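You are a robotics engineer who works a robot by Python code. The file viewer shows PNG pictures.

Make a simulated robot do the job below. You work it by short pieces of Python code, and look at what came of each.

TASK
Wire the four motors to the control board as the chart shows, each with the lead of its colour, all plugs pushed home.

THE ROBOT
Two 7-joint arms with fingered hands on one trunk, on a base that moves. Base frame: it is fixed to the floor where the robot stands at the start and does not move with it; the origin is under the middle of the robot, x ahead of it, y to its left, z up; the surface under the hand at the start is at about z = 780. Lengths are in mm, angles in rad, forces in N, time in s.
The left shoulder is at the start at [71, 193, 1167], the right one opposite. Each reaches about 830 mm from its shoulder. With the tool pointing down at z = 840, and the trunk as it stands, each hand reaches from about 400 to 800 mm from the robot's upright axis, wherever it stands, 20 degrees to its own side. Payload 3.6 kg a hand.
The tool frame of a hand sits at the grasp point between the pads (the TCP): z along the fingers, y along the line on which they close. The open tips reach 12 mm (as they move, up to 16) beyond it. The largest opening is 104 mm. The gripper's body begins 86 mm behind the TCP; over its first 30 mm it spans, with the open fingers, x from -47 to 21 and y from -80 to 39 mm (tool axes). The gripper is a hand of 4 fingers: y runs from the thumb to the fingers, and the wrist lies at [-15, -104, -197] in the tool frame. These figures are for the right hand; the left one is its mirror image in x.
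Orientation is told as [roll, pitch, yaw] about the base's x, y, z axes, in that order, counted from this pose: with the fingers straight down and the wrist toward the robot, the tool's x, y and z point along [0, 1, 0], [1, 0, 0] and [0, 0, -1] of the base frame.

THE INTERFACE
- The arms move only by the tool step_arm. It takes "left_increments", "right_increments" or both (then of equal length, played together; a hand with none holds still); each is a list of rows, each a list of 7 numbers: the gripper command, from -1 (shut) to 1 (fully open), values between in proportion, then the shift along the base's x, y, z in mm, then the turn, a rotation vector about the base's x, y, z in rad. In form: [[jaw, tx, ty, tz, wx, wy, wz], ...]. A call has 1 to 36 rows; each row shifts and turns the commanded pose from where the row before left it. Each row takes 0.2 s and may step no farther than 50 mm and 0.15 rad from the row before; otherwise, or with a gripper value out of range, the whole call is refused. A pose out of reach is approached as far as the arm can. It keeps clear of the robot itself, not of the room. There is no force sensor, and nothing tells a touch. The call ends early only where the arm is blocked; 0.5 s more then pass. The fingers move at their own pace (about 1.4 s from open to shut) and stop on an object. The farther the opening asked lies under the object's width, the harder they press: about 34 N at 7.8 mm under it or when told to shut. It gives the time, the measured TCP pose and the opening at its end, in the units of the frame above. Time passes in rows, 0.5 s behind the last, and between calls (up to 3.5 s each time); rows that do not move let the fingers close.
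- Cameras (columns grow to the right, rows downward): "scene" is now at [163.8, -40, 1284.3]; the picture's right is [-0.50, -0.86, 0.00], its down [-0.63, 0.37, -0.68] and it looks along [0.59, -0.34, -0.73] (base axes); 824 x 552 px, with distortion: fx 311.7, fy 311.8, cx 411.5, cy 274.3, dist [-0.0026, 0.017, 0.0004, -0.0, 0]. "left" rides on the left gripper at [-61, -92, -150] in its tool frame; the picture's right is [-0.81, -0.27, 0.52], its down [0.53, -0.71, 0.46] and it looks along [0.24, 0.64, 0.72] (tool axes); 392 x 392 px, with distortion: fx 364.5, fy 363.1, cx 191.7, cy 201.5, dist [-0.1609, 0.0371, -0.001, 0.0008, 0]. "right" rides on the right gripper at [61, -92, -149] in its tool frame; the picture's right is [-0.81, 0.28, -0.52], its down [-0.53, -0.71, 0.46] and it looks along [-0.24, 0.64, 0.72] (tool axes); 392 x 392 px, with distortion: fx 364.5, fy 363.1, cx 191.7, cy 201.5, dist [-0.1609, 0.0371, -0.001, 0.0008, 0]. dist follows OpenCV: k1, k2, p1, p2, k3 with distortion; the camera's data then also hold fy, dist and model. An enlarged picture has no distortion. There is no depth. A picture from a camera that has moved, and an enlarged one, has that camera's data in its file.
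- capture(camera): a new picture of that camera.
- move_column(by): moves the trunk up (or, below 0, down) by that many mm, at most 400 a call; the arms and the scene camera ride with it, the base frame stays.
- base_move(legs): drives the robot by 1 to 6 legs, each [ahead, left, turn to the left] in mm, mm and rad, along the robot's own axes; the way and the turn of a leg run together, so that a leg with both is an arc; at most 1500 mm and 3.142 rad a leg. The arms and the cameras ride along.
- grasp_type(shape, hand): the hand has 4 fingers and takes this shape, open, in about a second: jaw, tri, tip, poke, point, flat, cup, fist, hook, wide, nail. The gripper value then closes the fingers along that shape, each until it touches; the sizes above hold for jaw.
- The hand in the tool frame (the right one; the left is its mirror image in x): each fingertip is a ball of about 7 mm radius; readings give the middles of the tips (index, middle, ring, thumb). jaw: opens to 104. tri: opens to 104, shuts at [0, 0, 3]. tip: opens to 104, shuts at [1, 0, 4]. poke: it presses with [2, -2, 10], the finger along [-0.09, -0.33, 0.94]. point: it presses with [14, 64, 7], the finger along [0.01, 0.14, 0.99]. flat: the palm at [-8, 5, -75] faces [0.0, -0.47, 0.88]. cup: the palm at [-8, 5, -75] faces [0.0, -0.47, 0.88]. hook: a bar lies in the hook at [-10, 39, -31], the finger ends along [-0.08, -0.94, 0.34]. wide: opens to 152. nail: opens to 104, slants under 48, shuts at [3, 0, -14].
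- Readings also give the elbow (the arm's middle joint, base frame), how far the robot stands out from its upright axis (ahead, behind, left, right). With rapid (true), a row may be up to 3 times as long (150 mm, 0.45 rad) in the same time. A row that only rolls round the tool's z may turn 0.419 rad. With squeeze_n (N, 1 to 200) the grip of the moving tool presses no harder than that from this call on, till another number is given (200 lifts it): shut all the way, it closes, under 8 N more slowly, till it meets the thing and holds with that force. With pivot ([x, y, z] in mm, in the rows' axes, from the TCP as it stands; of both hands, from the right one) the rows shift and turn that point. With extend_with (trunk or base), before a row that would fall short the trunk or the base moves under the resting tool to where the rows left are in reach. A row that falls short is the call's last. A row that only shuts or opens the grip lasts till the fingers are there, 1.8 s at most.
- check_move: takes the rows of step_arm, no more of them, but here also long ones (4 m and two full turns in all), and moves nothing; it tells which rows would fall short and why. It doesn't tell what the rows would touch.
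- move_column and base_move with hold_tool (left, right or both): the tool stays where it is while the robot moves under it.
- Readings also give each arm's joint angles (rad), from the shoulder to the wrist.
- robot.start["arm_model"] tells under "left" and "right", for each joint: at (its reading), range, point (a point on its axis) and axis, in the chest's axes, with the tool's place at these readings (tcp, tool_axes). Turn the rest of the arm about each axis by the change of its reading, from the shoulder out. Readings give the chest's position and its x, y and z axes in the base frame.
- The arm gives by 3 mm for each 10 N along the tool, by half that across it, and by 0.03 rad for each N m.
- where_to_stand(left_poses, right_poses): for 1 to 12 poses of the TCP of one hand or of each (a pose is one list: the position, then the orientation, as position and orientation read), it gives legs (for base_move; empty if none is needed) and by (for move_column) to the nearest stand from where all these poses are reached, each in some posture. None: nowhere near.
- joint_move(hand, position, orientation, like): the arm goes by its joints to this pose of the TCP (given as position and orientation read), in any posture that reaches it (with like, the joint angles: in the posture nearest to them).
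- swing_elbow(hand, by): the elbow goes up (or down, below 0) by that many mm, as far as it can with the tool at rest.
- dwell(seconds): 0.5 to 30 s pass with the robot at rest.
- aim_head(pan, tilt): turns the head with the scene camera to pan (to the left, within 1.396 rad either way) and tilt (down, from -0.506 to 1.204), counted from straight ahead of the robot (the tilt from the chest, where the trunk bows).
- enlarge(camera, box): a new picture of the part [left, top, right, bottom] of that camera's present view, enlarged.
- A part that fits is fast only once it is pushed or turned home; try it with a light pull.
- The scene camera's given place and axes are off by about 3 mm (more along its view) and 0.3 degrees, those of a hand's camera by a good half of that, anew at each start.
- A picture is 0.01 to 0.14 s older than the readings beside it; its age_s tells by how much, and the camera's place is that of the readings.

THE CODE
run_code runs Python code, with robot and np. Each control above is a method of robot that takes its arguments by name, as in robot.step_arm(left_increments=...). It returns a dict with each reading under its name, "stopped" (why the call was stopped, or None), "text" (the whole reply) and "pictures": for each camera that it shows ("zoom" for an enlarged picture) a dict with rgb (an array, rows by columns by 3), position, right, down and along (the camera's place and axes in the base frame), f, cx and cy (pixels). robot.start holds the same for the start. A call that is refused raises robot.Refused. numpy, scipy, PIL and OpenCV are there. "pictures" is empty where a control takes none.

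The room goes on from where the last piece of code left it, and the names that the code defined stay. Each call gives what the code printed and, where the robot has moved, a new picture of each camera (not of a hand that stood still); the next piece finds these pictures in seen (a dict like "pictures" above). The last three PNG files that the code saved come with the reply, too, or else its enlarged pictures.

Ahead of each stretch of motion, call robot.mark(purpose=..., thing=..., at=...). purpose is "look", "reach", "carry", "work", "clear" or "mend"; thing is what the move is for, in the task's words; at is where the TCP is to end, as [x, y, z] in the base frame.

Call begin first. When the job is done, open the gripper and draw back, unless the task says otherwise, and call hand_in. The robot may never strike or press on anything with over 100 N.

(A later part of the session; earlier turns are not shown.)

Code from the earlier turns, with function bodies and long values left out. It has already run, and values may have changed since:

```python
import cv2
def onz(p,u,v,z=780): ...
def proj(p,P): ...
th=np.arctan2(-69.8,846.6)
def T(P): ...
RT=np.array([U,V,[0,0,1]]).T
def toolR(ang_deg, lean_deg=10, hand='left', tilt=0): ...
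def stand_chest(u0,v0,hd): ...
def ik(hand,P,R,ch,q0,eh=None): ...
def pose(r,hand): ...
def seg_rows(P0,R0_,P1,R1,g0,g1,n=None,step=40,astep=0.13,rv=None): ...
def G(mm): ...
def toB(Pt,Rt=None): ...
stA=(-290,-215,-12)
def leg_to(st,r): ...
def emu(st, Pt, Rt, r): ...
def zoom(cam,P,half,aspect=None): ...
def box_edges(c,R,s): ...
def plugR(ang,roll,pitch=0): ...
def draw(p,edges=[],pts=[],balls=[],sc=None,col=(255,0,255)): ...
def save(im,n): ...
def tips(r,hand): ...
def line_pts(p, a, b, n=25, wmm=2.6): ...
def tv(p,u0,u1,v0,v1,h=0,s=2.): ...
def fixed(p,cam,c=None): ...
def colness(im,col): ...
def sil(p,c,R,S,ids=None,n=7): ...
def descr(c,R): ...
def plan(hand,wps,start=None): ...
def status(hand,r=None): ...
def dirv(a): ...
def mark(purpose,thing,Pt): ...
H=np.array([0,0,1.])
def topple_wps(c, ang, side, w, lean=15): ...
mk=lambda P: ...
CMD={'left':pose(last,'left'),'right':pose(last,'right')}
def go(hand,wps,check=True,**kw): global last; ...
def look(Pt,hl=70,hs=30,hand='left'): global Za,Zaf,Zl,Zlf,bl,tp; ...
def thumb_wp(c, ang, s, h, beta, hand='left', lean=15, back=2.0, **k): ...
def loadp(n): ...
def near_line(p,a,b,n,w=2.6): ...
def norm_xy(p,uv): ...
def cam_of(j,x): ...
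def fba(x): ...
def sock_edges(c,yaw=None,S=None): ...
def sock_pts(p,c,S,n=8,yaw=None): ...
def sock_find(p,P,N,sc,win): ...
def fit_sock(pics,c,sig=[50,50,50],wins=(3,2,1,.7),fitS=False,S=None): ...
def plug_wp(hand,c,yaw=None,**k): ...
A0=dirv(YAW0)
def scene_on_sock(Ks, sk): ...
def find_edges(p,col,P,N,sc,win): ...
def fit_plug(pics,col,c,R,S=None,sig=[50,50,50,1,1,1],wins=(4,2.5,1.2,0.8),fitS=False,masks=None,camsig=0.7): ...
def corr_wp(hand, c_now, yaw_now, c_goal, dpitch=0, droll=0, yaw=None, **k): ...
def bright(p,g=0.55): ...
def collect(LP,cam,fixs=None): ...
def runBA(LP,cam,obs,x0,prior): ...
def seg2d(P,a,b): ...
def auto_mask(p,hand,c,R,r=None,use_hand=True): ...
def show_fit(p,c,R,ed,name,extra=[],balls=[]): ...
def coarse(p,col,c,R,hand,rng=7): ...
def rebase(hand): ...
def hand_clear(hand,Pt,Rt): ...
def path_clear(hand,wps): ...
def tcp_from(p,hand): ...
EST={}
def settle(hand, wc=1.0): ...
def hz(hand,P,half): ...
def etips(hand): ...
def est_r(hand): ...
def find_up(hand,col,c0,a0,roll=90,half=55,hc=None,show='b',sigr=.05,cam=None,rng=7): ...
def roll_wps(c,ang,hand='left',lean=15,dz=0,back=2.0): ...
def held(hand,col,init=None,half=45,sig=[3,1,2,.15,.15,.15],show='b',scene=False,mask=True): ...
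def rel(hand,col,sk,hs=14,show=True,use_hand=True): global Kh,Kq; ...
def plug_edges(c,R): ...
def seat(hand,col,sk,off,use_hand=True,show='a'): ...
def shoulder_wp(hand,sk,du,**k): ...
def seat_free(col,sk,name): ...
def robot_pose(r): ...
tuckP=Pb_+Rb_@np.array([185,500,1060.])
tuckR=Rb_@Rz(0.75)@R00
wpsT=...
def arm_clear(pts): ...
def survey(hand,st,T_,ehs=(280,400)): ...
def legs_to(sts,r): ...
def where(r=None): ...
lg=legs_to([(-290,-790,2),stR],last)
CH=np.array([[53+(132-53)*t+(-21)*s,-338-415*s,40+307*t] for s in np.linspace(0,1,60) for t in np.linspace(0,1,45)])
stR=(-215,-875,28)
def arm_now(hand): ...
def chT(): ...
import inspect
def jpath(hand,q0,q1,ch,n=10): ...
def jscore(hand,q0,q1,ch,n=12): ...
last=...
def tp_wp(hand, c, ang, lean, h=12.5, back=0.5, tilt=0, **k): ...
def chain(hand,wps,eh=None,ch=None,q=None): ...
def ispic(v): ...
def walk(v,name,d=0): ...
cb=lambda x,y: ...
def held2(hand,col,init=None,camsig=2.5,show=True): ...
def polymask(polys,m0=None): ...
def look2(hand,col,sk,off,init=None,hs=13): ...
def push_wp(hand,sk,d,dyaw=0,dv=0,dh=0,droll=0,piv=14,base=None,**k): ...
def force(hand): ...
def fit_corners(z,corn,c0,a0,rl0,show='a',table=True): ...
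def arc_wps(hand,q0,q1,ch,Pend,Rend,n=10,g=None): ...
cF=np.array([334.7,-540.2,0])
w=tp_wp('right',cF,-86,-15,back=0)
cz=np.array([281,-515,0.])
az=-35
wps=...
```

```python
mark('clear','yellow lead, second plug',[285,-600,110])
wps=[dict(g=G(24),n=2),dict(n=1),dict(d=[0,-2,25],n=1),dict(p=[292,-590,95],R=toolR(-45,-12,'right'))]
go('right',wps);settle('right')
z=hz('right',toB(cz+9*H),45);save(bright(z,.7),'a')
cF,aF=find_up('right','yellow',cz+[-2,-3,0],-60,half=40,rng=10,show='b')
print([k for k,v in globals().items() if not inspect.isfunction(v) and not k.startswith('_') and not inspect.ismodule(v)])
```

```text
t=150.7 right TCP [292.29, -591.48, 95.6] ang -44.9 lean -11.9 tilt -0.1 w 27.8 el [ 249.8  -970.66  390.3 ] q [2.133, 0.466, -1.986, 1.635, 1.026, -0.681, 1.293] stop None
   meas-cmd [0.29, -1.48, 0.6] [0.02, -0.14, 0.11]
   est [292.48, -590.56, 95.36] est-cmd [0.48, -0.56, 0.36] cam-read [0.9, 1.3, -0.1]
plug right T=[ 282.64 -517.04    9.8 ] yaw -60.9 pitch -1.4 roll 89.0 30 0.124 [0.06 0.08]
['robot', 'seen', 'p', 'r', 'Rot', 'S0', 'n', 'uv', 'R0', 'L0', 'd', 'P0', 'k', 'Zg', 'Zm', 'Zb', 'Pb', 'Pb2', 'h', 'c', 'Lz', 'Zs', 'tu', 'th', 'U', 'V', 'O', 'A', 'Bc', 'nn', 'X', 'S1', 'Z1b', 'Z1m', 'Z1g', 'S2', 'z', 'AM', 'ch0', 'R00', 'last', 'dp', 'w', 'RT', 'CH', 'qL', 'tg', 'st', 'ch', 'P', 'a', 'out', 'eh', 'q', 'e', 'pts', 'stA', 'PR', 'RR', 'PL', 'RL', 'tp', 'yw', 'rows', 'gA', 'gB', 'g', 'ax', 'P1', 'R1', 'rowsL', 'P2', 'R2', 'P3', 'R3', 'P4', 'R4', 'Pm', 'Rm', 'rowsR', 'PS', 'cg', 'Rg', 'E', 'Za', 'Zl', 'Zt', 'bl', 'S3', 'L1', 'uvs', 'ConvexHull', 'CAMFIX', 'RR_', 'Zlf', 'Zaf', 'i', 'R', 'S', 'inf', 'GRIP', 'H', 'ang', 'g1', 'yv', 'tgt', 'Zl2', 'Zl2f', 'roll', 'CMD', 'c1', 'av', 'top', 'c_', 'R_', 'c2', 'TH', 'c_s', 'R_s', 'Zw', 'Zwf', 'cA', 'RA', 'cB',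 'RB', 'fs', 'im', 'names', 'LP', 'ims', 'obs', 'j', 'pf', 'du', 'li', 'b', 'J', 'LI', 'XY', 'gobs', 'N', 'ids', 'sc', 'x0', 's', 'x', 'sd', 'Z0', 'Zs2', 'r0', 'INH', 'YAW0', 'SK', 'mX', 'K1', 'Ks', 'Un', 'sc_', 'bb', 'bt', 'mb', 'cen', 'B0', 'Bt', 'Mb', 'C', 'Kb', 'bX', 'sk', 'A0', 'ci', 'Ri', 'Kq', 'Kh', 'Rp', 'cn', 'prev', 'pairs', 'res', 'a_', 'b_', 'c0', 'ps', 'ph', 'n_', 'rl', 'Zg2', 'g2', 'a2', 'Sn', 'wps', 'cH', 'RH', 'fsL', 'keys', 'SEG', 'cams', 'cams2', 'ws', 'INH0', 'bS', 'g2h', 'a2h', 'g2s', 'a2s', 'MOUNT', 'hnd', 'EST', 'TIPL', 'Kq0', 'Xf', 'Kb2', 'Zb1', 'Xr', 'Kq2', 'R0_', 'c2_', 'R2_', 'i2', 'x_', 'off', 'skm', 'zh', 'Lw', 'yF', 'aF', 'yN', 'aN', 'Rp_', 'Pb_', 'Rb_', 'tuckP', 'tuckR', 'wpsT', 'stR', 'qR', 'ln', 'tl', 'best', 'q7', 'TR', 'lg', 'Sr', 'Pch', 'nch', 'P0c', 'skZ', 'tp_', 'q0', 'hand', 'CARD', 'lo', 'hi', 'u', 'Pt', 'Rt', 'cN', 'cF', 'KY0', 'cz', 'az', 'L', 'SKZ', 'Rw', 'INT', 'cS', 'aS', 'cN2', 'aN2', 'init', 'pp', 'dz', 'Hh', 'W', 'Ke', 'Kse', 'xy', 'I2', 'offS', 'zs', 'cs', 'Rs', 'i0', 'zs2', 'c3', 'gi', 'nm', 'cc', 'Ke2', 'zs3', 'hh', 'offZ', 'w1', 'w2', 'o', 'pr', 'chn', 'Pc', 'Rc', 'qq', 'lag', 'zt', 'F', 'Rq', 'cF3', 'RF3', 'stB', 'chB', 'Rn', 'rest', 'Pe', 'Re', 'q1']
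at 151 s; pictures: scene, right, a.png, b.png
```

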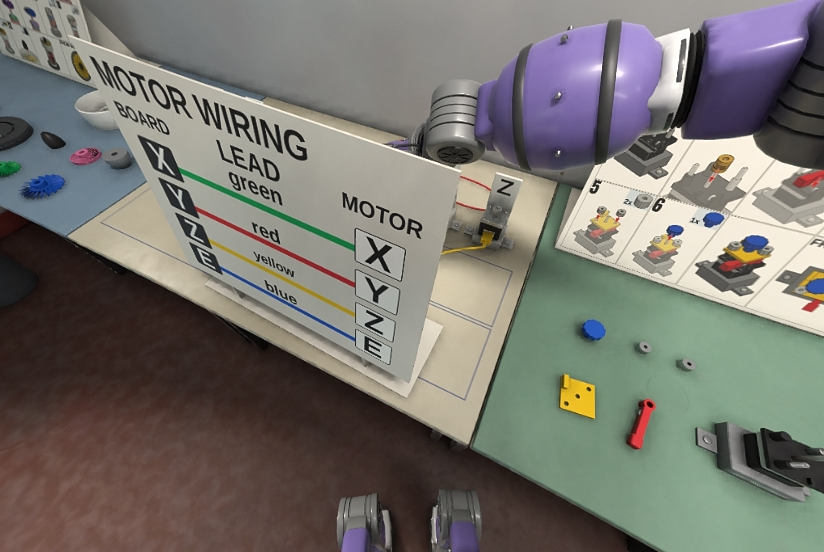

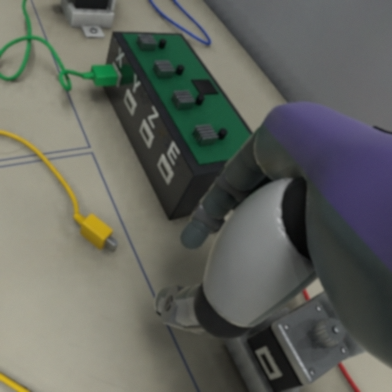

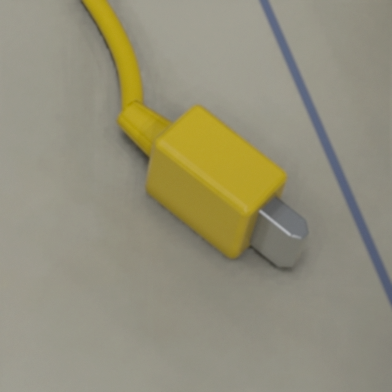

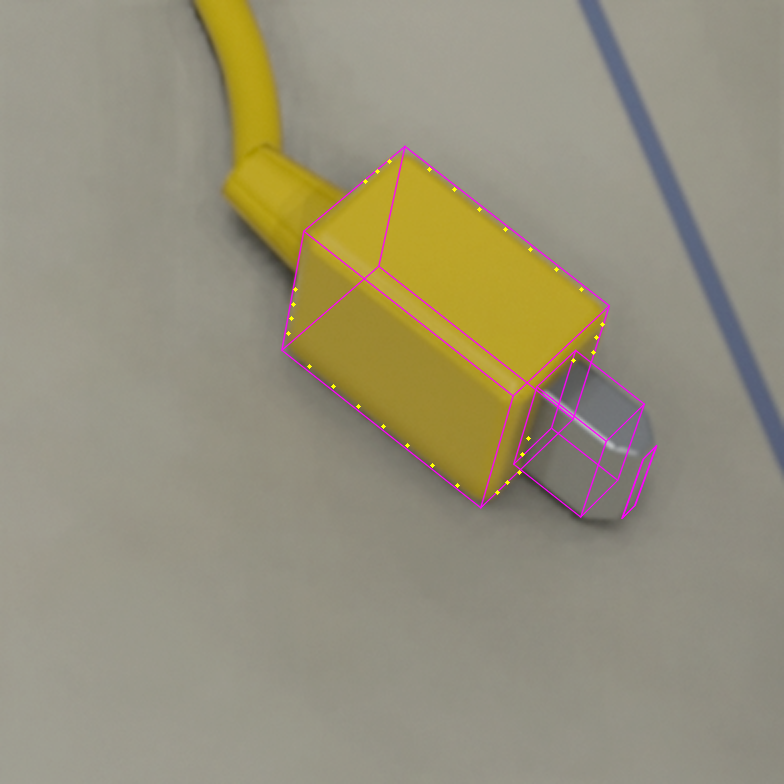

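```python
SO={}
for nm,g_ in dict(bZ=(346,-451.5),bE=(346,-491.7),mE=(346.5,-656.6)).items():
    z=hz('right',toB([*g_,36.7]),33)
    SO[nm]=T(fit_sock([z],toB([*g_,36.7]),sig=[50,50,.001],wins=(4,3,2,1,.7)))
    save(draw(dict(z,rgb=bright(z,.7)),sock_edges(toB(SO[nm]))),{'bZ':'a','bE':'b','mE':'c'}[nm])
print(tuckP,tuckR,stR,stA,lg);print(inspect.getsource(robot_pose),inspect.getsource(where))
print([(k,np.round(w_['p']) if 'p' in w_ else None) for k,w_ in enumerate(wpsT)])
```

```text
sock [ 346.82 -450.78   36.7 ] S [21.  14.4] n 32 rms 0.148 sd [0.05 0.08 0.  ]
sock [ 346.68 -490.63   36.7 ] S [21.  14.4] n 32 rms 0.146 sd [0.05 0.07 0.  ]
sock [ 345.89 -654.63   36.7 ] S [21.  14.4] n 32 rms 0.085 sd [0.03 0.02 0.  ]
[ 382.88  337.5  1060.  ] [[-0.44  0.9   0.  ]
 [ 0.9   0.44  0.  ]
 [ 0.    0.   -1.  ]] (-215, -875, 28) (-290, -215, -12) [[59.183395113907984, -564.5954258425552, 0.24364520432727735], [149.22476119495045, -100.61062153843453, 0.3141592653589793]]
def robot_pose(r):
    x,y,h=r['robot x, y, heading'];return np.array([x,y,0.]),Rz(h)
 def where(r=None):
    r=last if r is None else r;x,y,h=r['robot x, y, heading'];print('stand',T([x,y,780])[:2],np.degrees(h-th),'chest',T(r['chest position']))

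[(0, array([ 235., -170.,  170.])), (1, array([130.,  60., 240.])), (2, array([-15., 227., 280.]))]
at 151 s; pictures: a.png, b.png, c.png
```

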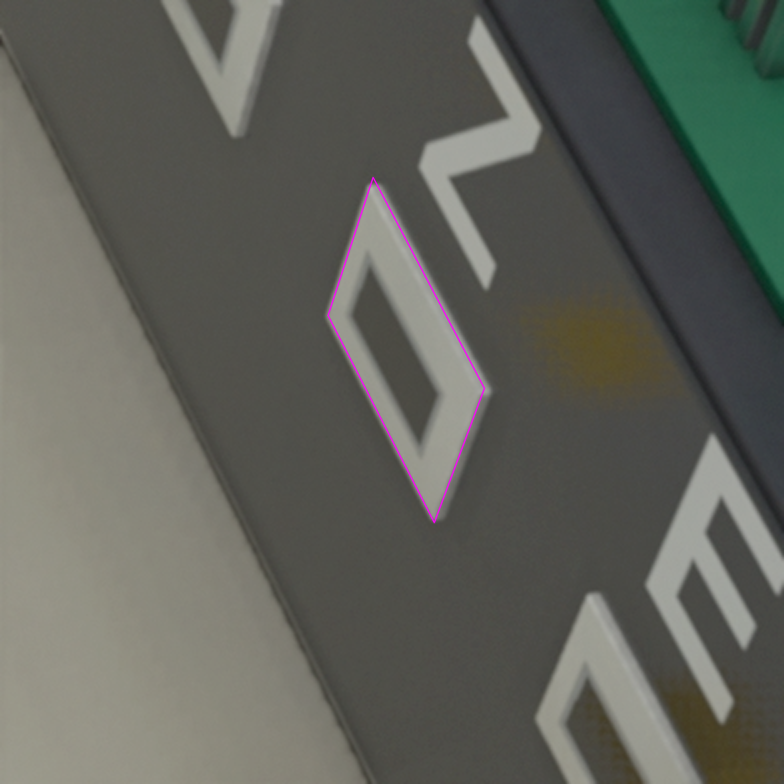

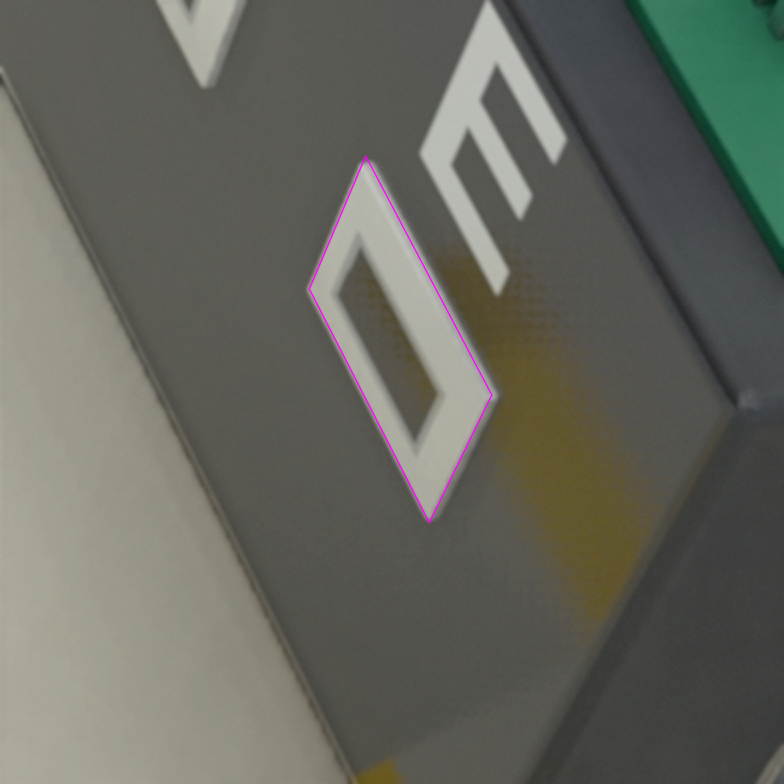

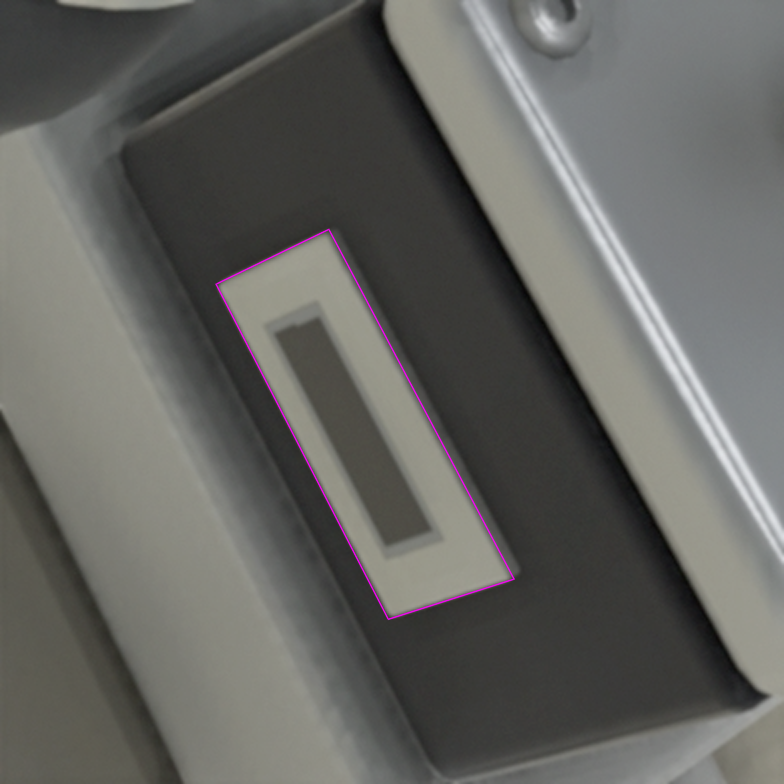

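```python
Pb_,Rb_=robot_pose(last);tP=T(Pb_+Rb_@np.array([200,-500,1060.]));hd=np.degrees(last['robot x, y, heading'][2]-th)
wps=[dict(p=[305,-760,165],R=toolR(-55,-8,'right')),dict(p=[280,-1000,245],R=toolR(-80,0,'right')),dict(p=tP,R=toolR(hd-43-90,0,'right'))]
print(tP,hd);path_clear('right',wps)
chain('right',wps)
mark('clear','right arm, tucked for the walk',tP)
go('right',wps);print(last['stands out'])
```

```text
[  196.64 -1216.48   280.  ] 28.490978429680542
rows 18 least room to chart ('cam', np.float64(73.2589586350759)) row 3
[ 305 -760  165] e 0.0 [ 2.36  0.99 -2.02  2.13  1.01 -0.91  1.31] el [  222. -1134.   430.] wr [ 244. -855.  358.] arm 168 cam 74
[  280 -1000   245] e 0.0 [ 2.5   1.73 -1.72  2.49  1.18 -1.48  1.06] el [   71. -1292.   373.] wr [  180. -1033.   442.] arm 304 cam 192
[  197. -1216.   280.] e 0.0 [ 2.54  2.38 -1.31  2.43  1.34 -1.73  0.64] el [ -113. -1305.   299.] wr [   92. -1205.   477.] arm 311 cam 364
NOT MOVED: right hand would fall short: row 14 (row 14: joint 4 at its end (1 is at the shoulder); short by 29.0 mm and 0.052 rad; another posture of the arm reaches the last pose; with extend_with the robot looks for a place from which the rows are in reach)
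right fingertips at the last pose, as now bent (base frame): [[494.0, -1125.0, 1055.0], [469.0, -1125.0, 1106.0], [461.0, -1140.0, 1114.0], [456.0, -1112.0, 1057.0]]
[633.0, 260.0, 560.0, 383.0]
at 151 s; pictures: scene
```

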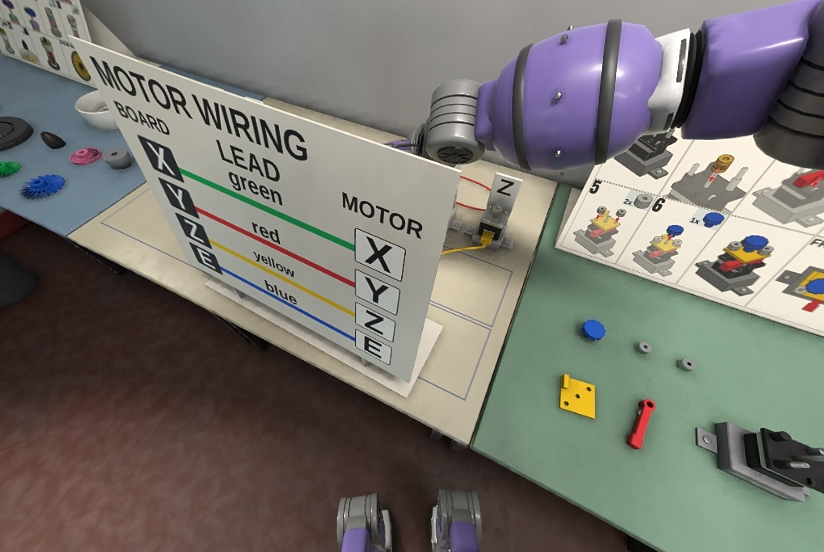

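```python
wps=[dict(p=[312,-760,165],R=toolR(-52,-8,'right')),dict(p=[325,-990,235],R=toolR(-72,0,'right')),dict(p=[285,-1130,265],R=toolR(-90,0,'right')),dict(p=tP,R=toolR(hd-43-90,0,'right'))]
path_clear('right',wps)
go('right',wps);print(last['stands out'])
```

```text
rows 20 least room to chart ('cam', np.float64(79.98664247815665)) row 3
t=155.2 right TCP [196.45, -1216.87, 279.5] ang -104.7 lean 0.2 tilt -0.1 w 27.8 el [ -112.1  -1303.22   304.7 ] q [2.501, 2.379, -1.292, 2.426, 1.351, -1.703, 0.653] stop None
   meas-cmd [-0.19, -0.4, -0.5] [-0.18, -0.01, -0.14]
[329.0, 260.0, 560.0, 555.0]
at 155 s; pictures: scene, right
```

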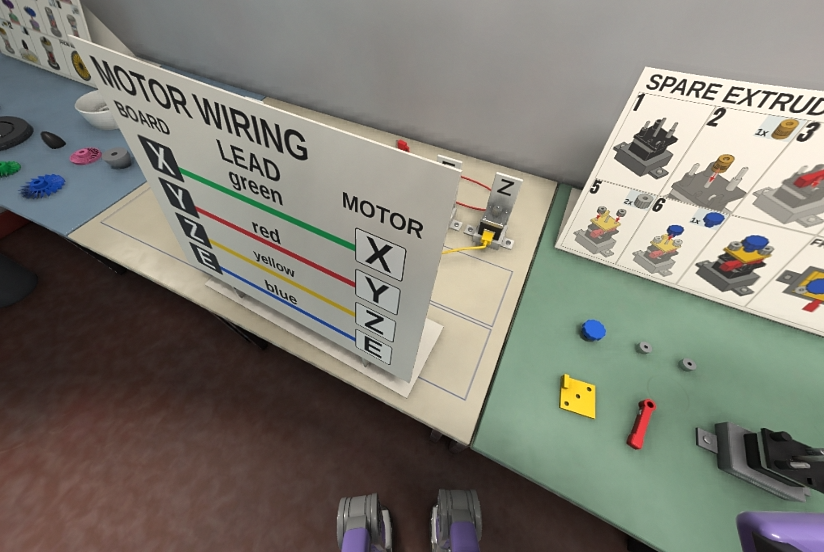

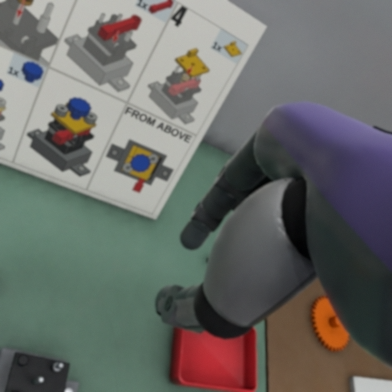

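```python
ps=robot.capture(camera='scene')['pictures']['scene'];Pb_,Rb_=robot_pose(last)
print('cam',Rb_.T@(ps['position']-Pb_),np.degrees(np.arcsin(-ps['along'][2])))
for uv in [(455,489),(360,495),(410,551)]:
    print(uv,[np.round(Rb_.T@(onz(ps,*uv,zz)-Pb_)).tolist() for zz in (1000,780,500,200,0)])
print('table edge',T(onz(ps,300,352,780)),T(onz(ps,470,447,780)),T(onz(ps,80,245,780)),'chart base',T(onz(ps,408,395,785)),T(onz(ps,205,284,785)))
print(CH.min(0),CH.max(0))
def svy(st,T_,hand='left',eh=380):
    ch=stand_chest(*st);print(st)
    for k,w in T_.items():
        best=None
        for q7 in (0,-2,2):
            q,e,pts=ik(hand,np.array(w['p'],float),w['R'],ch,np.array([1.9,0.5,-1.9,1.5,1.2,-0.8,q7]),eh)
            if best is None or e<best[1]-0.5: best=(q,e,pts)
            if best[1]<0.5: break
        q,e,pts=best;hc=hand_clear(hand,np.array(w['p'],float),w['R'])
        print('  %-10s e %4.1f'%(k,e),q,'el',np.round(pts[3]),'wr',np.round(pts[5]),'arm %.0f'%arm_clear(pts),hc[0],round(hc[1]))
SKS=dict(bY=np.array([347.8,-411.2,37.2]),bZ=np.array([347.6,-451.3,37.2]),bE=np.array([347.35,-491.5,37.2]),mE=np.array([346.8,-656,37.2]),mY=np.array([350,-95,37.2]))
TT={k:plug_wp('left',v-A0*8) for k,v in SKS.items()}
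TT.update(mEpre=plug_wp('left',SKS['mE']-A0*50),mYpre=plug_wp('left',SKS['mY']-A0*50),yF0=roll_wps(cF,aF,'left')[1],yF1=roll_wps(cF,aF,'left')[-1],
 redN=tp_wp('left',[505,-464,0],90,-15),redF=tp_wp('left',[543,-472,0],90,-15),redF2=tp_wp('left',[543,-472,0],90,-25),bluN=tp_wp('left',[489,-90,0],95,10),bluF=tp_wp('left',[527,-84,0],95,10))
for st in [(-115,-250,-20),(-150,-230,-20),(-180,-220,-25)]: svy(st,TT)
```

```text
cam [ 166.4    -5.02 1269.7 ] 57.22469430582243
(455, 489) [[157.0, -36.0, 1000.0], [149.0, -60.0, 780.0], [139.0, -92.0, 500.0], [129.0, -126.0, 200.0], [122.0, -149.0, 0.0]]
(360, 495) [[157.0, 32.0, 1000.0], [149.0, 62.0, 780.0], [139.0, 100.0, 500.0], [129.0, 141.0, 200.0], [122.0, 168.0, 0.0]]
(410, 551) [[126.0, -2.0, 1000.0], [93.0, 1.0, 780.0], [51.0, 4.0, 500.0], [6.0, 7.0, 200.0], [-24.0, 9.0, 0.0]]
table edge [   3.99 -563.7     0.  ] [  -4.71 -855.96    0.  ] [ -1.77 -48.     0.  ] chart base [  18.7  -749.85    5.  ] [  32.85 -334.74    5.  ]
[  32. -753.   40.] [ 132. -338.  347.]
(-115, -250, -20)
  bY         e  0.0 [ 2.09  0.54 -2.12  1.95  0.71 -0.56  0.61] el [329. -57. 380.] wr [ 302. -307.  236.] arm 195 cam 120
  bZ         e  0.0 [ 2.09  0.42 -2.1   1.84  0.75 -0.56  0.63] el [331. -98. 380.] wr [ 302. -347.  236.] arm 192 cam 119
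  bE         e  0.0 [ 2.09  0.29 -2.1   1.72  0.82 -0.55  0.63] el [ 328. -137.  380.] wr [ 302. -387.  236.] arm 190 cam 121
  mE         e  0.0 [ 2.11 -0.33 -2.32  0.96  1.71 -0.34  0.12] el [ 248. -306.  380.] wr [ 301. -552.  236.] arm 108 cam 129
  mY         e  0.0 [ 1.52  1.62 -1.6   2.14  1.7  -0.45 -1.05] el [136. 197. 379.] wr [304.   9. 236.] arm 273 palm 296
  mEpre      e  0.0 [ 2.1  -0.3  -2.21  1.12  1.29 -0.44  0.49] el [ 253. -300.  380.] wr [ 259. -551.  236.] arm 114 cam 88
  mYpre      e  0.0 [ 1.85  1.71 -1.98  2.28  1.52 -0.44 -0.94] el [107. 207. 380.] wr [262.  10. 236.] arm 273 palm 270
  yF0        e  0.0 [ 2.09 -0.03 -2.09  1.47  1.67 -0.75 -0.96] el [ 299. -233.  380.] wr [ 263. -483.  239.] arm 154 wrist 101
  yF1        e  0.0 [ 2.1   0.05 -2.33  1.29  2.86 -0.61 -2.02] el [ 310. -206.  380.] wr [ 362. -428.  200.] arm 190 palm 170
  redN       e  0.0 [ 2.1   0.12 -2.35  1.23  0.96 -0.7   2.12] el [ 317. -185.  380.] wr [ 401. -398.  202.] arm 204 wrist 239
  redF       e  0.0 [ 2.12 -0.02 -2.56  0.99  1.29 -0.5   1.96] el [ 304. -221.  380.] wr [ 439. -406.  202.] arm 180 wrist 276
  redF2      e  0.0 [ 2.12  0.06 -2.55  1.09  0.91 -0.38  2.38] el [ 314. -197.  380.] wr [ 439. -374.  188.] arm 196 wrist 278
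  bluN       e  0.0 [ 2.12  1.04 -2.24  1.85  0.63 -1.07  1.65] el [274.  88. 380.] wr [ 387. -120.  213.] arm 273 wrist 296
  bluF       e  0.0 [ 2.12  0.99 -2.23  1.68  0.71 -0.98  1.56] el [282.  75. 380.] wr [ 425. -114.  213.] arm 273 wrist 329
(-150, -230, -20)
  bY         e  0.0 [ 2.09  0.49 -2.1   1.78  0.89 -0.48  0.44] el [296. -56. 380.] wr [ 302. -307.  236.] arm 195 cam 120
  bZ         e  0.0 [ 2.09  0.36 -2.1   1.67  0.95 -0.48  0.45] el [295. -96. 380.] wr [ 302. -347.  236.] arm 188 cam 119
  bE         e  0.0 [ 2.09  0.23 -2.1   1.54  1.04 -0.46  0.42] el [ 290. -136.  380.] wr [ 302. -387.  236.] arm 179 cam 121
  mE         e  2.3 [ 1.95 -0.4  -2.24  0.57  2.05 -0.46 -0.4 ] el [ 192. -302.  339.] wr [ 300. -550.  236.] arm 69 cam 129
  mY         e  0.0 [ 2.31  1.48 -2.37  2.04  1.76 -0.44 -1.04] el [139. 198. 380.] wr [304.   9. 236.] arm 306 palm 296
  mEpre      e  0.4 [ 2.07 -0.4  -2.33  0.84  1.84 -0.37  0.01] el [ 197. -302.  369.] wr [ 259. -551.  236.] arm 73 cam 88
  mYpre      e  0.1 [ 0.93  1.59 -1.02  2.19  1.54 -0.44 -0.88] el [111. 213. 377.] wr [262.  10. 236.] arm 306 palm 270
  yF0        e  0.0 [ 2.09 -0.1  -2.14  1.27  1.89 -0.74 -1.19] el [ 254. -230.  380.] wr [ 263. -483.  239.] arm 128 wrist 101
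  yF1        e  0.5 [ 2.03 -0.02 -2.29  1.03  2.86 -0.77 -2.05] el [ 266. -205.  359.] wr [ 362. -428.  201.] arm 178 palm 170
  redN       e  0.1 [ 2.11 -0.06 -2.57  0.95  1.34 -0.51  1.93] el [ 264. -211.  376.] wr [ 401. -398.  202.] arm 175 wrist 239
  redF       e  1.6 [ 1.97 -0.12 -2.57  0.56  1.74 -0.49  1.45] el [ 250. -229.  334.] wr [ 438. -405.  203.] arm 154 wrist 276
  redF2      e  0.7 [ 2.01 -0.03 -2.57  0.74  1.48 -0.3   1.8 ] el [ 265. -203.  345.] wr [ 438. -374.  188.] arm 178 wrist 278
  bluN       e  0.0 [ 2.11  0.93 -2.23  1.69  0.72 -1.02  1.6 ] el [257.  78. 380.] wr [ 387. -120.  213.] arm 306 wrist 296
  bluF       e  0.0 [ 2.11  0.87 -2.24  1.51  0.81 -0.91  1.51] el [266.  61. 380.] wr [ 425. -114.  213.] arm 306 wrist 329
(-180, -220, -25)
  bY         e  0.0 [ 2.09  0.58 -2.1   1.72  0.99 -0.45  0.33] el [279. -57. 380.] wr [ 302. -307.  236.] arm 194 cam 120
  bZ         e  0.0 [ 2.09  0.45 -2.1   1.61  1.04 -0.44  0.34] el [279. -97. 380.] wr [ 302. -347.  236.] arm 185 cam 119
  bE         e  0.0 [ 2.09  0.32 -2.11  1.48  1.14 -0.43  0.31] el [ 273. -138.  380.] wr [ 302. -387.  236.] arm 174 cam 121
  mE         e  2.8 [ 1.96 -0.4  -2.57  0.42  2.67 -0.46 -0.72] el [ 160. -316.  335.] wr [ 299. -550.  236.] arm 37 cam 129
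  mY         e  0.0 [ 2.53  1.53 -2.57  1.97  1.84 -0.46 -1.11] el [130. 191. 378.] wr [304.   9. 236.] arm 313 palm 296
  mEpre      e  0.1 [ 2.11 -0.39 -2.57  0.76  2.4  -0.3  -0.34] el [ 168. -315.  377.] wr [ 259. -551.  236.] arm 47 cam 88
  mYpre      e  0.0 [ 1.66  1.63 -1.73  2.13  1.65 -0.43 -0.96] el [105. 205. 380.] wr [262.  10. 236.] arm 313 palm 270
  yF0        e  0.0 [ 2.09 -0.01 -2.16  1.22  1.95 -0.75 -1.27] el [ 238. -231.  380.] wr [ 263. -483.  239.] arm 117 wrist 101
  yF1        e  0.6 [ 2.01  0.07 -2.28  0.94  2.86 -0.84 -2.08] el [ 248. -209.  352.] wr [ 362. -427.  201.] arm 165 palm 170
  redN       e  0.3 [ 2.07  0.03 -2.57  0.84  1.46 -0.49  1.78] el [ 246. -215.  365.] wr [ 400. -398.  202.] arm 162 wrist 239
  redF       e  5.6 [ 1.89 -0.07 -2.57  0.36  1.95 -0.51  1.21] el [ 223. -238.  310.] wr [ 434. -403.  202.] arm 136 wrist 276
  redF2      e  1.6 [ 1.95  0.03 -2.57  0.57  1.81 -0.3   1.45] el [ 242. -212.  327.] wr [ 437. -374.  188.] arm 162 wrist 278
  bluN       e  0.0 [ 2.12  0.99 -2.24  1.61  0.76 -0.97  1.56] el [244.  69. 380.] wr [ 387. -120.  213.] arm 312 wrist 296
  bluF       e  0.0 [ 2.12  0.92 -2.26  1.42  0.86 -0.86  1.46] el [254.  49. 380.] wr [ 425. -114.  213.] arm 309 wrist 329
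at 155 s; pictures: none, as the robot has not moved
```

```python
W_=np.array([262,-175,0.]);G_=np.array([493,-320,0.])
TT.update(W0=roll_wps(W_,90,'left')[1],W1=roll_wps(W_,90,'left')[-1],W1b=roll_wps(W_,125,'left')[-1],G0=roll_wps(G_,90,'left')[1],G1=roll_wps(G_,90,'left')[-1])
for k in ('bY','bZ','redF2','bluN','mYpre'): TT.pop(k,None)
for st in [(-112,-262,-24),(-115,-250,-30),(-125,-275,-15)]: svy(st,TT,eh=350)
```

```text
(-112, -262, -24)
  bE         e  0.0 [ 1.97  0.47 -1.95  1.83  0.77 -0.67  0.54] el [ 343. -124.  350.] wr [ 302. -387.  236.] arm 194 cam 121
  mE         e  0.0 [ 1.98 -0.08 -2.    1.15  1.18 -0.56  0.31] el [ 292. -286.  350.] wr [ 301. -552.  236.] arm 132 cam 129
  mY         e  0.0 [ 2.35  1.84 -2.36  2.16  1.68 -0.61 -1.14] el [106. 187. 350.] wr [304.   9. 236.] arm 248 palm 296
  mEpre      e  0.0 [ 1.98 -0.08 -1.98  1.29  1.   -0.64  0.52] el [ 291. -287.  350.] wr [ 259. -551.  236.] arm 131 cam 88
  yF0        e  0.0 [ 1.98  0.15 -1.95  1.6   1.45 -0.88 -0.86] el [ 324. -222.  350.] wr [ 263. -483.  239.] arm 161 wrist 101
  yF1        e  0.0 [ 1.99  0.28 -2.09  1.43  2.37 -0.63 -1.71] el [ 336. -181.  350.] wr [ 362. -428.  200.] arm 198 palm 170
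  redN       e  0.0 [ 1.99  0.36 -2.08  1.38  0.77 -0.88  2.03] el [ 340. -157.  350.] wr [ 401. -398.  202.] arm 209 wrist 239
  redF       e  0.0 [ 1.99  0.29 -2.13  1.16  0.91 -0.75  1.91] el [ 336. -179.  350.] wr [ 439. -406.  202.] arm 199 wrist 276
  bluF       e  0.0 [ 1.85  1.2  -1.88  1.75  0.63 -1.06  1.43] el [268.  87. 350.] wr [ 425. -114.  213.] arm 248 wrist 329
  W0         e  0.0 [ 1.92  1.06 -2.01  2.33  0.94 -1.48  1.69] el [295.  51. 350.] wr [ 262. -214.  239.] arm 197 wrist 137
  W1         e  0.0 [ 2.01  0.68 -2.5   2.51  0.49 -1.77  2.44] el [336. -52. 350.] wr [ 149. -214.  200.] arm 135 cam 73
  W1b        e  0.0 [ 1.99  0.62 -2.3   2.33  1.02 -1.77  2.82] el [340. -73. 350.] wr [ 192. -272.  200.] arm 115 wrist 56
  G0         e  0.0 [ 1.97  0.43 -1.95  1.09  1.38 -1.26  1.05] el [ 342. -139.  350.] wr [ 493. -359.  239.] arm 216 wrist 318
  G1         e  0.0 [ 1.98  0.5  -2.07  1.58  0.81 -1.33  1.72] el [ 343. -114.  350.] wr [ 380. -359.  200.] arm 225 wrist 218
(-115, -250, -30)
  bE         e  0.0 [ 1.97  0.58 -1.95  1.88  0.73 -0.7   0.59] el [ 354. -126.  350.] wr [ 302. -387.  236.] arm 194 cam 121
  mE         e  0.0 [ 1.98  0.04 -1.98  1.21  1.11 -0.58  0.39] el [ 306. -286.  350.] wr [ 301. -552.  236.] arm 138 cam 129
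  mY         e  0.0 [ 2.25  1.98 -2.26  2.19  1.66 -0.61 -1.15] el [105. 186. 350.] wr [304.   9. 236.] arm 240 palm 296
  mEpre      e  0.0 [ 1.98  0.03 -1.97  1.34  0.95 -0.66  0.58] el [ 304. -289.  350.] wr [ 259. -551.  236.] arm 136 cam 88
  yF0        e  0.0 [ 1.98  0.26 -1.94  1.65  1.42 -0.88 -0.8 ] el [ 335. -225.  350.] wr [ 263. -483.  239.] arm 161 wrist 101
  yF1        e  0.0 [ 1.98  0.4  -2.08  1.48  2.31 -0.6  -1.65] el [ 348. -180.  350.] wr [ 362. -428.  200.] arm 199 palm 170
  redN       e  0.0 [ 1.98  0.49 -2.06  1.44  0.73 -0.91  2.07] el [ 352. -154.  350.] wr [ 401. -398.  202.] arm 209 wrist 239
  redF       e  0.0 [ 1.98  0.42 -2.1   1.24  0.85 -0.79  1.95] el [ 349. -174.  350.] wr [ 439. -406.  202.] arm 202 wrist 276
  bluF       e  0.0 [ 1.74  1.33 -1.76  1.8   0.61 -1.07  1.44] el [273.  91. 350.] wr [ 425. -114.  213.] arm 240 wrist 329
  W0         e  0.0 [ 1.89  1.17 -2.    2.37  0.92 -1.49  1.72] el [305.  50. 350.] wr [ 262. -214.  239.] arm 197 wrist 137
  W1         e  7.6 [ 2.01  0.71 -2.54  2.51  0.52 -1.77  2.53] el [351. -78. 350.] wr [ 151. -220.  196.] arm 131 cam 73
  W1b        e  0.0 [ 1.99  0.7  -2.32  2.36  1.02 -1.77  2.87] el [352. -83. 350.] wr [ 192. -272.  200.] arm 115 wrist 56
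  G0         e  0.0 [ 1.96  0.57 -1.92  1.18  1.34 -1.28  1.1 ] el [ 354. -131.  350.] wr [ 493. -359.  239.] arm 217 wrist 318
  G1         e  0.0 [ 1.97  0.62 -2.06  1.63  0.79 -1.36  1.75] el [ 354. -113.  350.] wr [ 380. -359.  200.] arm 223 wrist 218
(-125, -275, -15)
  bE         e  0.0 [ 1.98  0.3  -1.95  1.69  0.93 -0.6   0.36] el [ 305. -121.  350.] wr [ 302. -387.  236.] arm 186 cam 121
  mE         e  0.0 [ 1.98 -0.29 -2.07  0.94  1.5  -0.48  0.01] el [ 244. -292.  350.] wr [ 301. -552.  236.] arm 104 cam 129
  mY         e  0.0 [ 0.69  1.49 -0.67  2.04  1.76 -0.6  -1.17] el [104. 184. 351.] wr [304.   9. 236.] arm 272 palm 296
  mEpre      e  0.0 [ 1.98 -0.26 -2.02  1.12  1.2  -0.55  0.31] el [ 249. -285.  350.] wr [ 259. -551.  236.] arm 111 cam 88
  yF0        e  0.0 [ 1.98 -0.01 -1.96  1.46  1.57 -0.88 -1.03] el [ 285. -216.  350.] wr [ 263. -483.  239.] arm 150 wrist 101
  yF1        e  0.0 [ 1.99  0.07 -2.13  1.24  2.54 -0.73 -1.88] el [ 294. -189.  350.] wr [ 362. -428.  200.] arm 187 palm 170
  redN       e  0.0 [ 1.99  0.13 -2.14  1.16  0.91 -0.75  1.91] el [ 298. -171.  350.] wr [ 401. -398.  202.] arm 198 wrist 239
  redF       e  0.0 [ 2.    0.   -2.29  0.89  1.2  -0.59  1.73] el [ 288. -208.  350.] wr [ 439. -406.  202.] arm 174 wrist 276
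  bluF       e  0.0 [ 1.93  0.95 -1.95  1.57  0.71 -0.99  1.36] el [249.  71. 350.] wr [ 425. -114.  213.] arm 272 wrist 329
  W0         e  0.0 [ 1.94  0.88 -1.99  2.2   0.99 -1.45  1.58] el [260.  53. 350.] wr [ 262. -214.  239.] arm 197 wrist 137
  W1         e  0.0 [ 2.    0.64 -2.39  2.43  0.48 -1.7   2.23] el [289. -10. 350.] wr [ 149. -214.  200.] arm 135 cam 73
  W1b        e  0.0 [ 1.99  0.52 -2.24  2.22  1.   -1.76  2.65] el [299. -49. 350.] wr [ 192. -272.  200.] arm 115 wrist 56
  G0         e  0.0 [ 1.99  0.11 -2.13  0.76  1.62 -1.17  0.85] el [ 297. -178.  350.] wr [ 493. -359.  239.] arm 194 wrist 318
  G1         e  0.0 [ 1.99  0.29 -2.09  1.39  0.86 -1.24  1.62] el [ 304. -123.  350.] wr [ 380. -359.  200.] arm 224 wrist 218
at 155 s; pictures: none, as the robot has not moved
```

```python
stB=(-115,-262,-22)
lg=legs_to([(-295,-740,10),(-285,-350,-15),stB],last);print(lg)
mark('reach','yellow lead, second plug',cF+47*H)
r=robot.base_move(legs=lg);last=r
for h_ in ('left','right'): CMD[h_]=pose(last,h_)
where();print(r['stopped'],r['stands out']);status('left')
```

```text
[[-29.503400372080208, 151.18435575471383, -0.32272845551317625], [-7.077086124698706, 393.176555575574, -0.43633231299858233], [133.37514578143168, 137.47975970196234, -0.12217304763960313]]
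stand [-116.31 -260.24] -21.470941305727244 chest [ -64.89 -282.69  394.8 ]
None [330.0, 260.0, 560.0, 554.0]
t=162.5 left TCP [244.51, 135.25, 280.2] ang 111.2 lean -0.1 tilt -0.4 w 25.2 el [-75.99 174.45 296.7 ] q [2.531, 2.417, -1.279, 2.412, 1.367, -1.723, 0.593] stop None
at 163 s; pictures: scene, right, left
```

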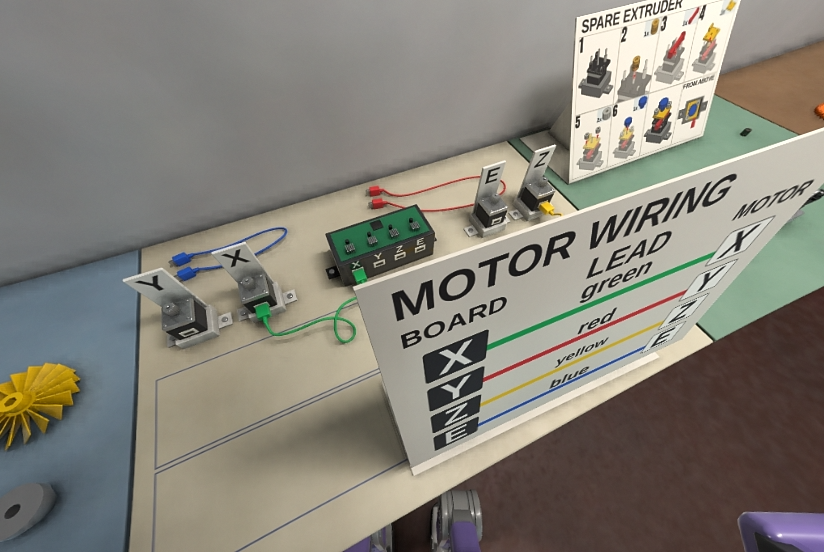

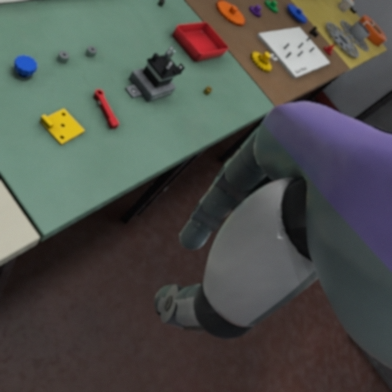

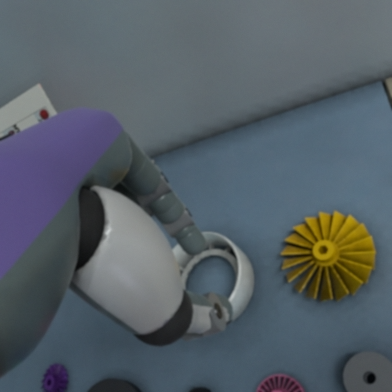

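```python
SB=fixed(robot.capture(camera='scene')['pictures']['scene'],'scene');print(T(SB['position']))
ZS={};SC={}
for k,v in SKS.items():
    z=fixed(zoom('scene',toB(v),14),'scene');ZS[k]=z
    SC[k]=T(fit_sock([z],toB(v),sig=[50,50,.001],wins=(7,5,4,3,2,1,.7)))
ims=[draw(dict(ZS[k],rgb=bright(ZS[k],.7)),sock_edges(toB(SC[k]))) for k in ('bZ','mE','mY')]
for im,n in zip(ims,'abc'): save(im,n)
print('chart corner',T(onz(SB,353,286,780+347)),'bottom',T(onz(SB,413,470,780+40)))
```

```text
[  36.81 -330.65  490.51]
sock [ 346.27 -410.94   37.2 ] S [21.  14.4] n 32 rms 0.137 sd [0.04 0.03 0.  ]
sock [ 345.99 -450.78   37.2 ] S [21.  14.4] n 32 rms 0.136 sd [0.04 0.04 0.  ]
sock [ 345.68 -490.61   37.2 ] S [21.  14.4] n 32 rms 0.140 sd [0.04 0.04 0.  ]
sock [ 344.54 -654.82   37.2 ] S [21.  14.4] n 32 rms 0.132 sd [0.04 0.06 0.  ]
sock [348.43 -97.38  37.2 ] S [21.  14.4] n 32 rms 0.148 sd [0.04 0.05 0.  ]
chart corner [ 126.96 -337.84  347.  ] bottom [  40.92 -334.78   40.  ]
at 163 s; pictures: a.png, b.png, c.png
```

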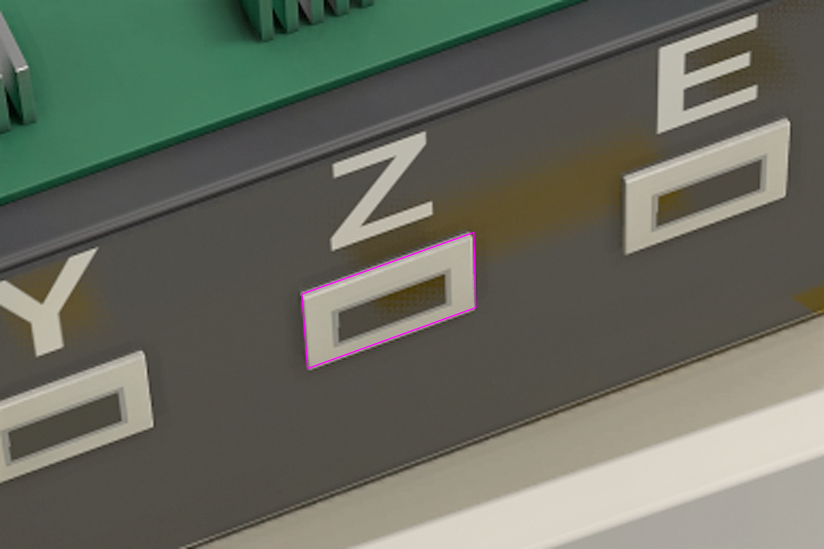

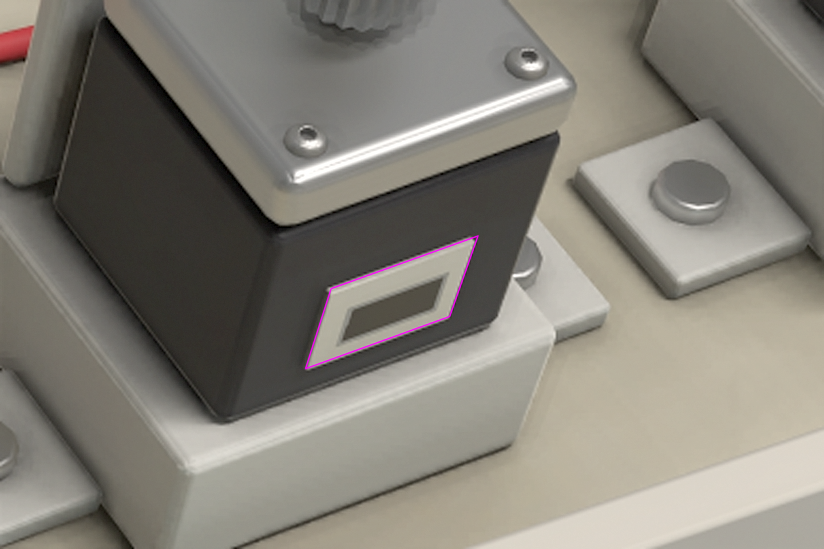

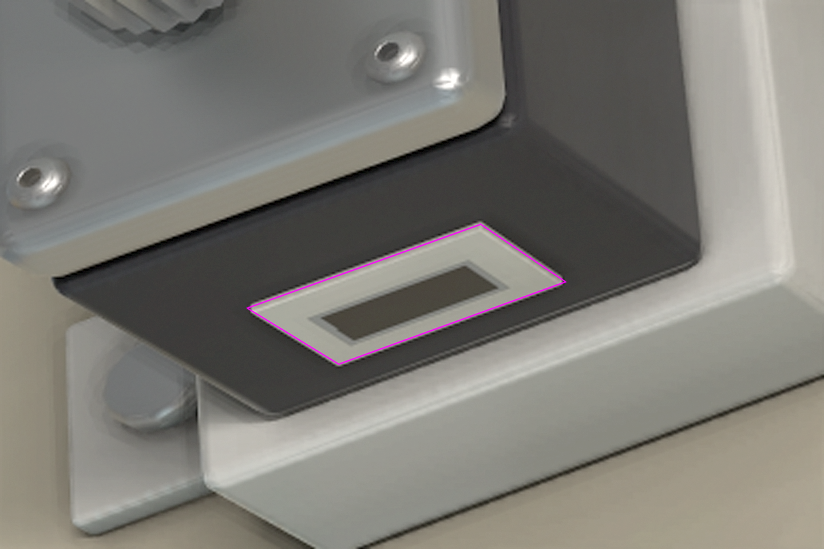

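```python
save(bright(zoom('scene',toB([338,-205,37]),14),.7),'a');save(bright(zoom('scene',toB([338,-371,37]),14),.7),'b');save(bright(zoom('scene',toB([336,-766,37]),14),.7),'c')
```

```text
at 163 s; pictures: a.png, b.png, c.png
```

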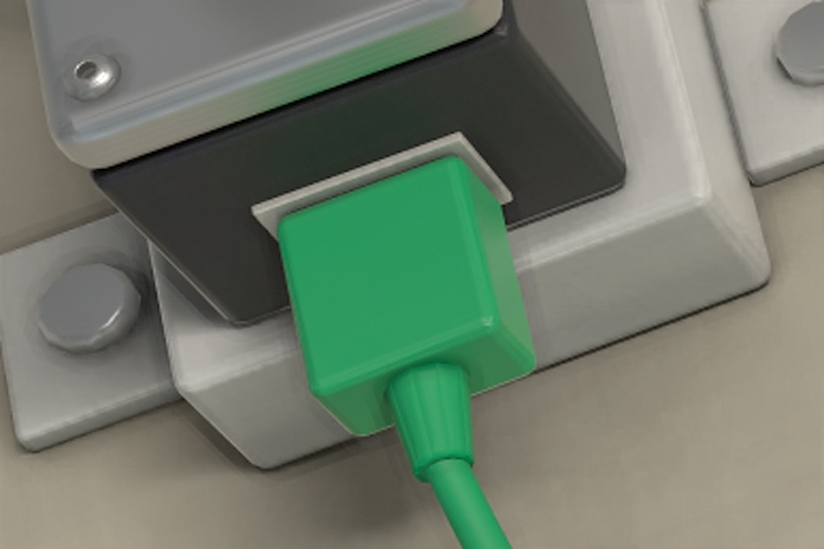

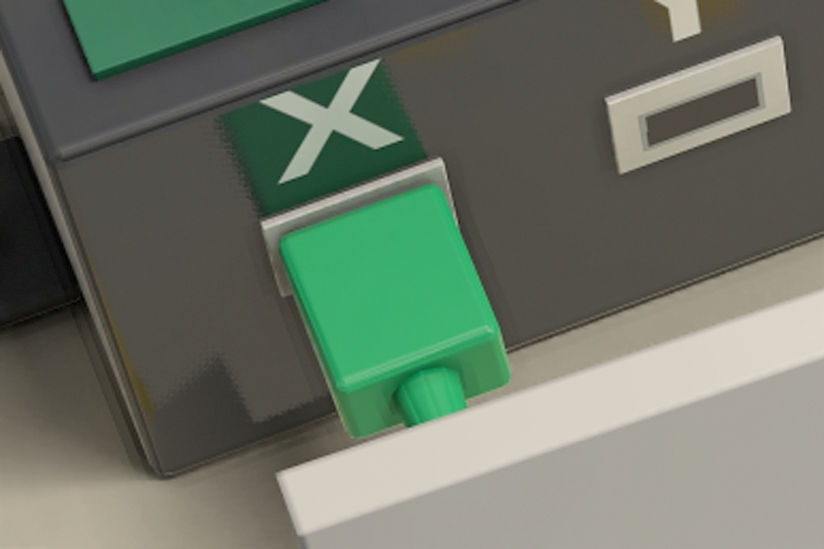

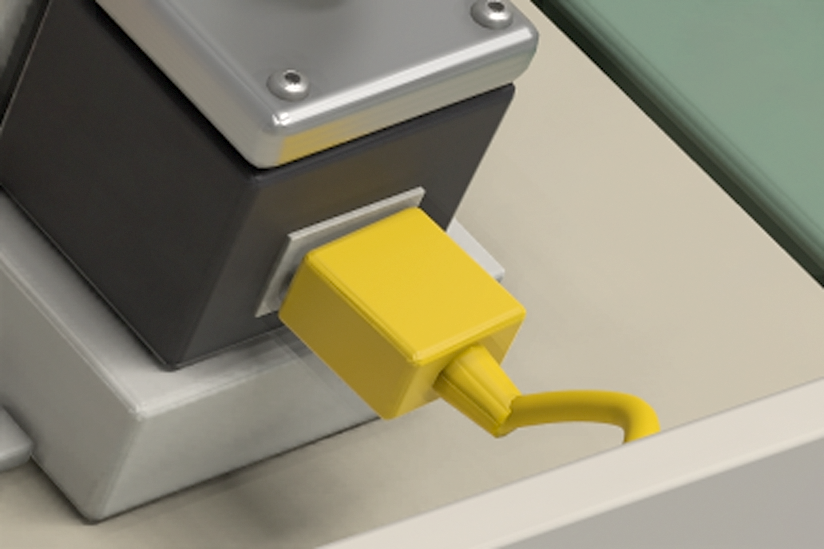

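```python
EST['left']=pose(last,'left');PL_={}
for k,col,c0,a0,sh in [('rN','red',[505,-464,0],90,'a'),('rF','red',[543,-472,0],90,None),('bN','blue',[489,-90,0],95,'b'),('bF','blue',[527,-84,0],95,None)]:
    PL_[k]=find_up('left',col,c0,a0,half=14,rng=10,show=sh,cam='scene')
def top(p,u0,u1,v0,v1,h=3,s=2):
    uu,vv=np.meshgrid(np.arange(u1,u0,-1/s),np.arange(v1,v0,-1/s),indexing='ij');Pp=np.c_[uu.ravel(),vv.ravel(),np.full(uu.size,h)]@RT.T+toB([0,0,0]);uv=proj(p,Pp).astype(np.float32)
    im=cv2.remap(bright(p,.7),uv[:,0].reshape(uu.shape),uv[:,1].reshape(uu.shape),cv2.INTER_CUBIC)
    for u in range(int(np.ceil(u0/50)*50),int(u1),50): y=int((u1-u)*s);cv2.line(im,(0,y),(12,y),(255,0,0));cv2.putText(im,str(u),(14,y+4),0,.4,(255,0,0))
    for v in range(int(np.ceil(v0/50)*50),int(v1),50): x=int((v1-v)*s);cv2.line(im,(x,0),(x,12),(255,0,0));cv2.putText(im,str(v),(x-14,24),0,.4,(255,0,0))
    return im
z=fixed(robot.enlarge(camera='scene',box=[100,150,550,450])['pictures']['zoom'],'scene');save(top(z,100,610,-560,20,s=1.7),'c')
```

```text
plug scene T=[ 511.54 -469.67    9.8 ] yaw 79.1 pitch -1.0 roll 94.3 37 0.102 [0.07 0.06]
plug scene T=[ 550.29 -477.85    9.8 ] yaw 79.0 pitch -0.9 roll 95.5 38 0.105 [0.08 0.06]
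plug scene T=[490.63 -87.17   9.8 ] yaw 97.3 pitch 2.1 roll 93.8 35 0.150 [0.07 0.08]
plug scene T=[529.83 -80.79   9.8 ] yaw 97.1 pitch 2.3 roll 94.4 36 0.151 [0.08 0.08]
at 163 s; pictures: a.png, b.png, c.png
```

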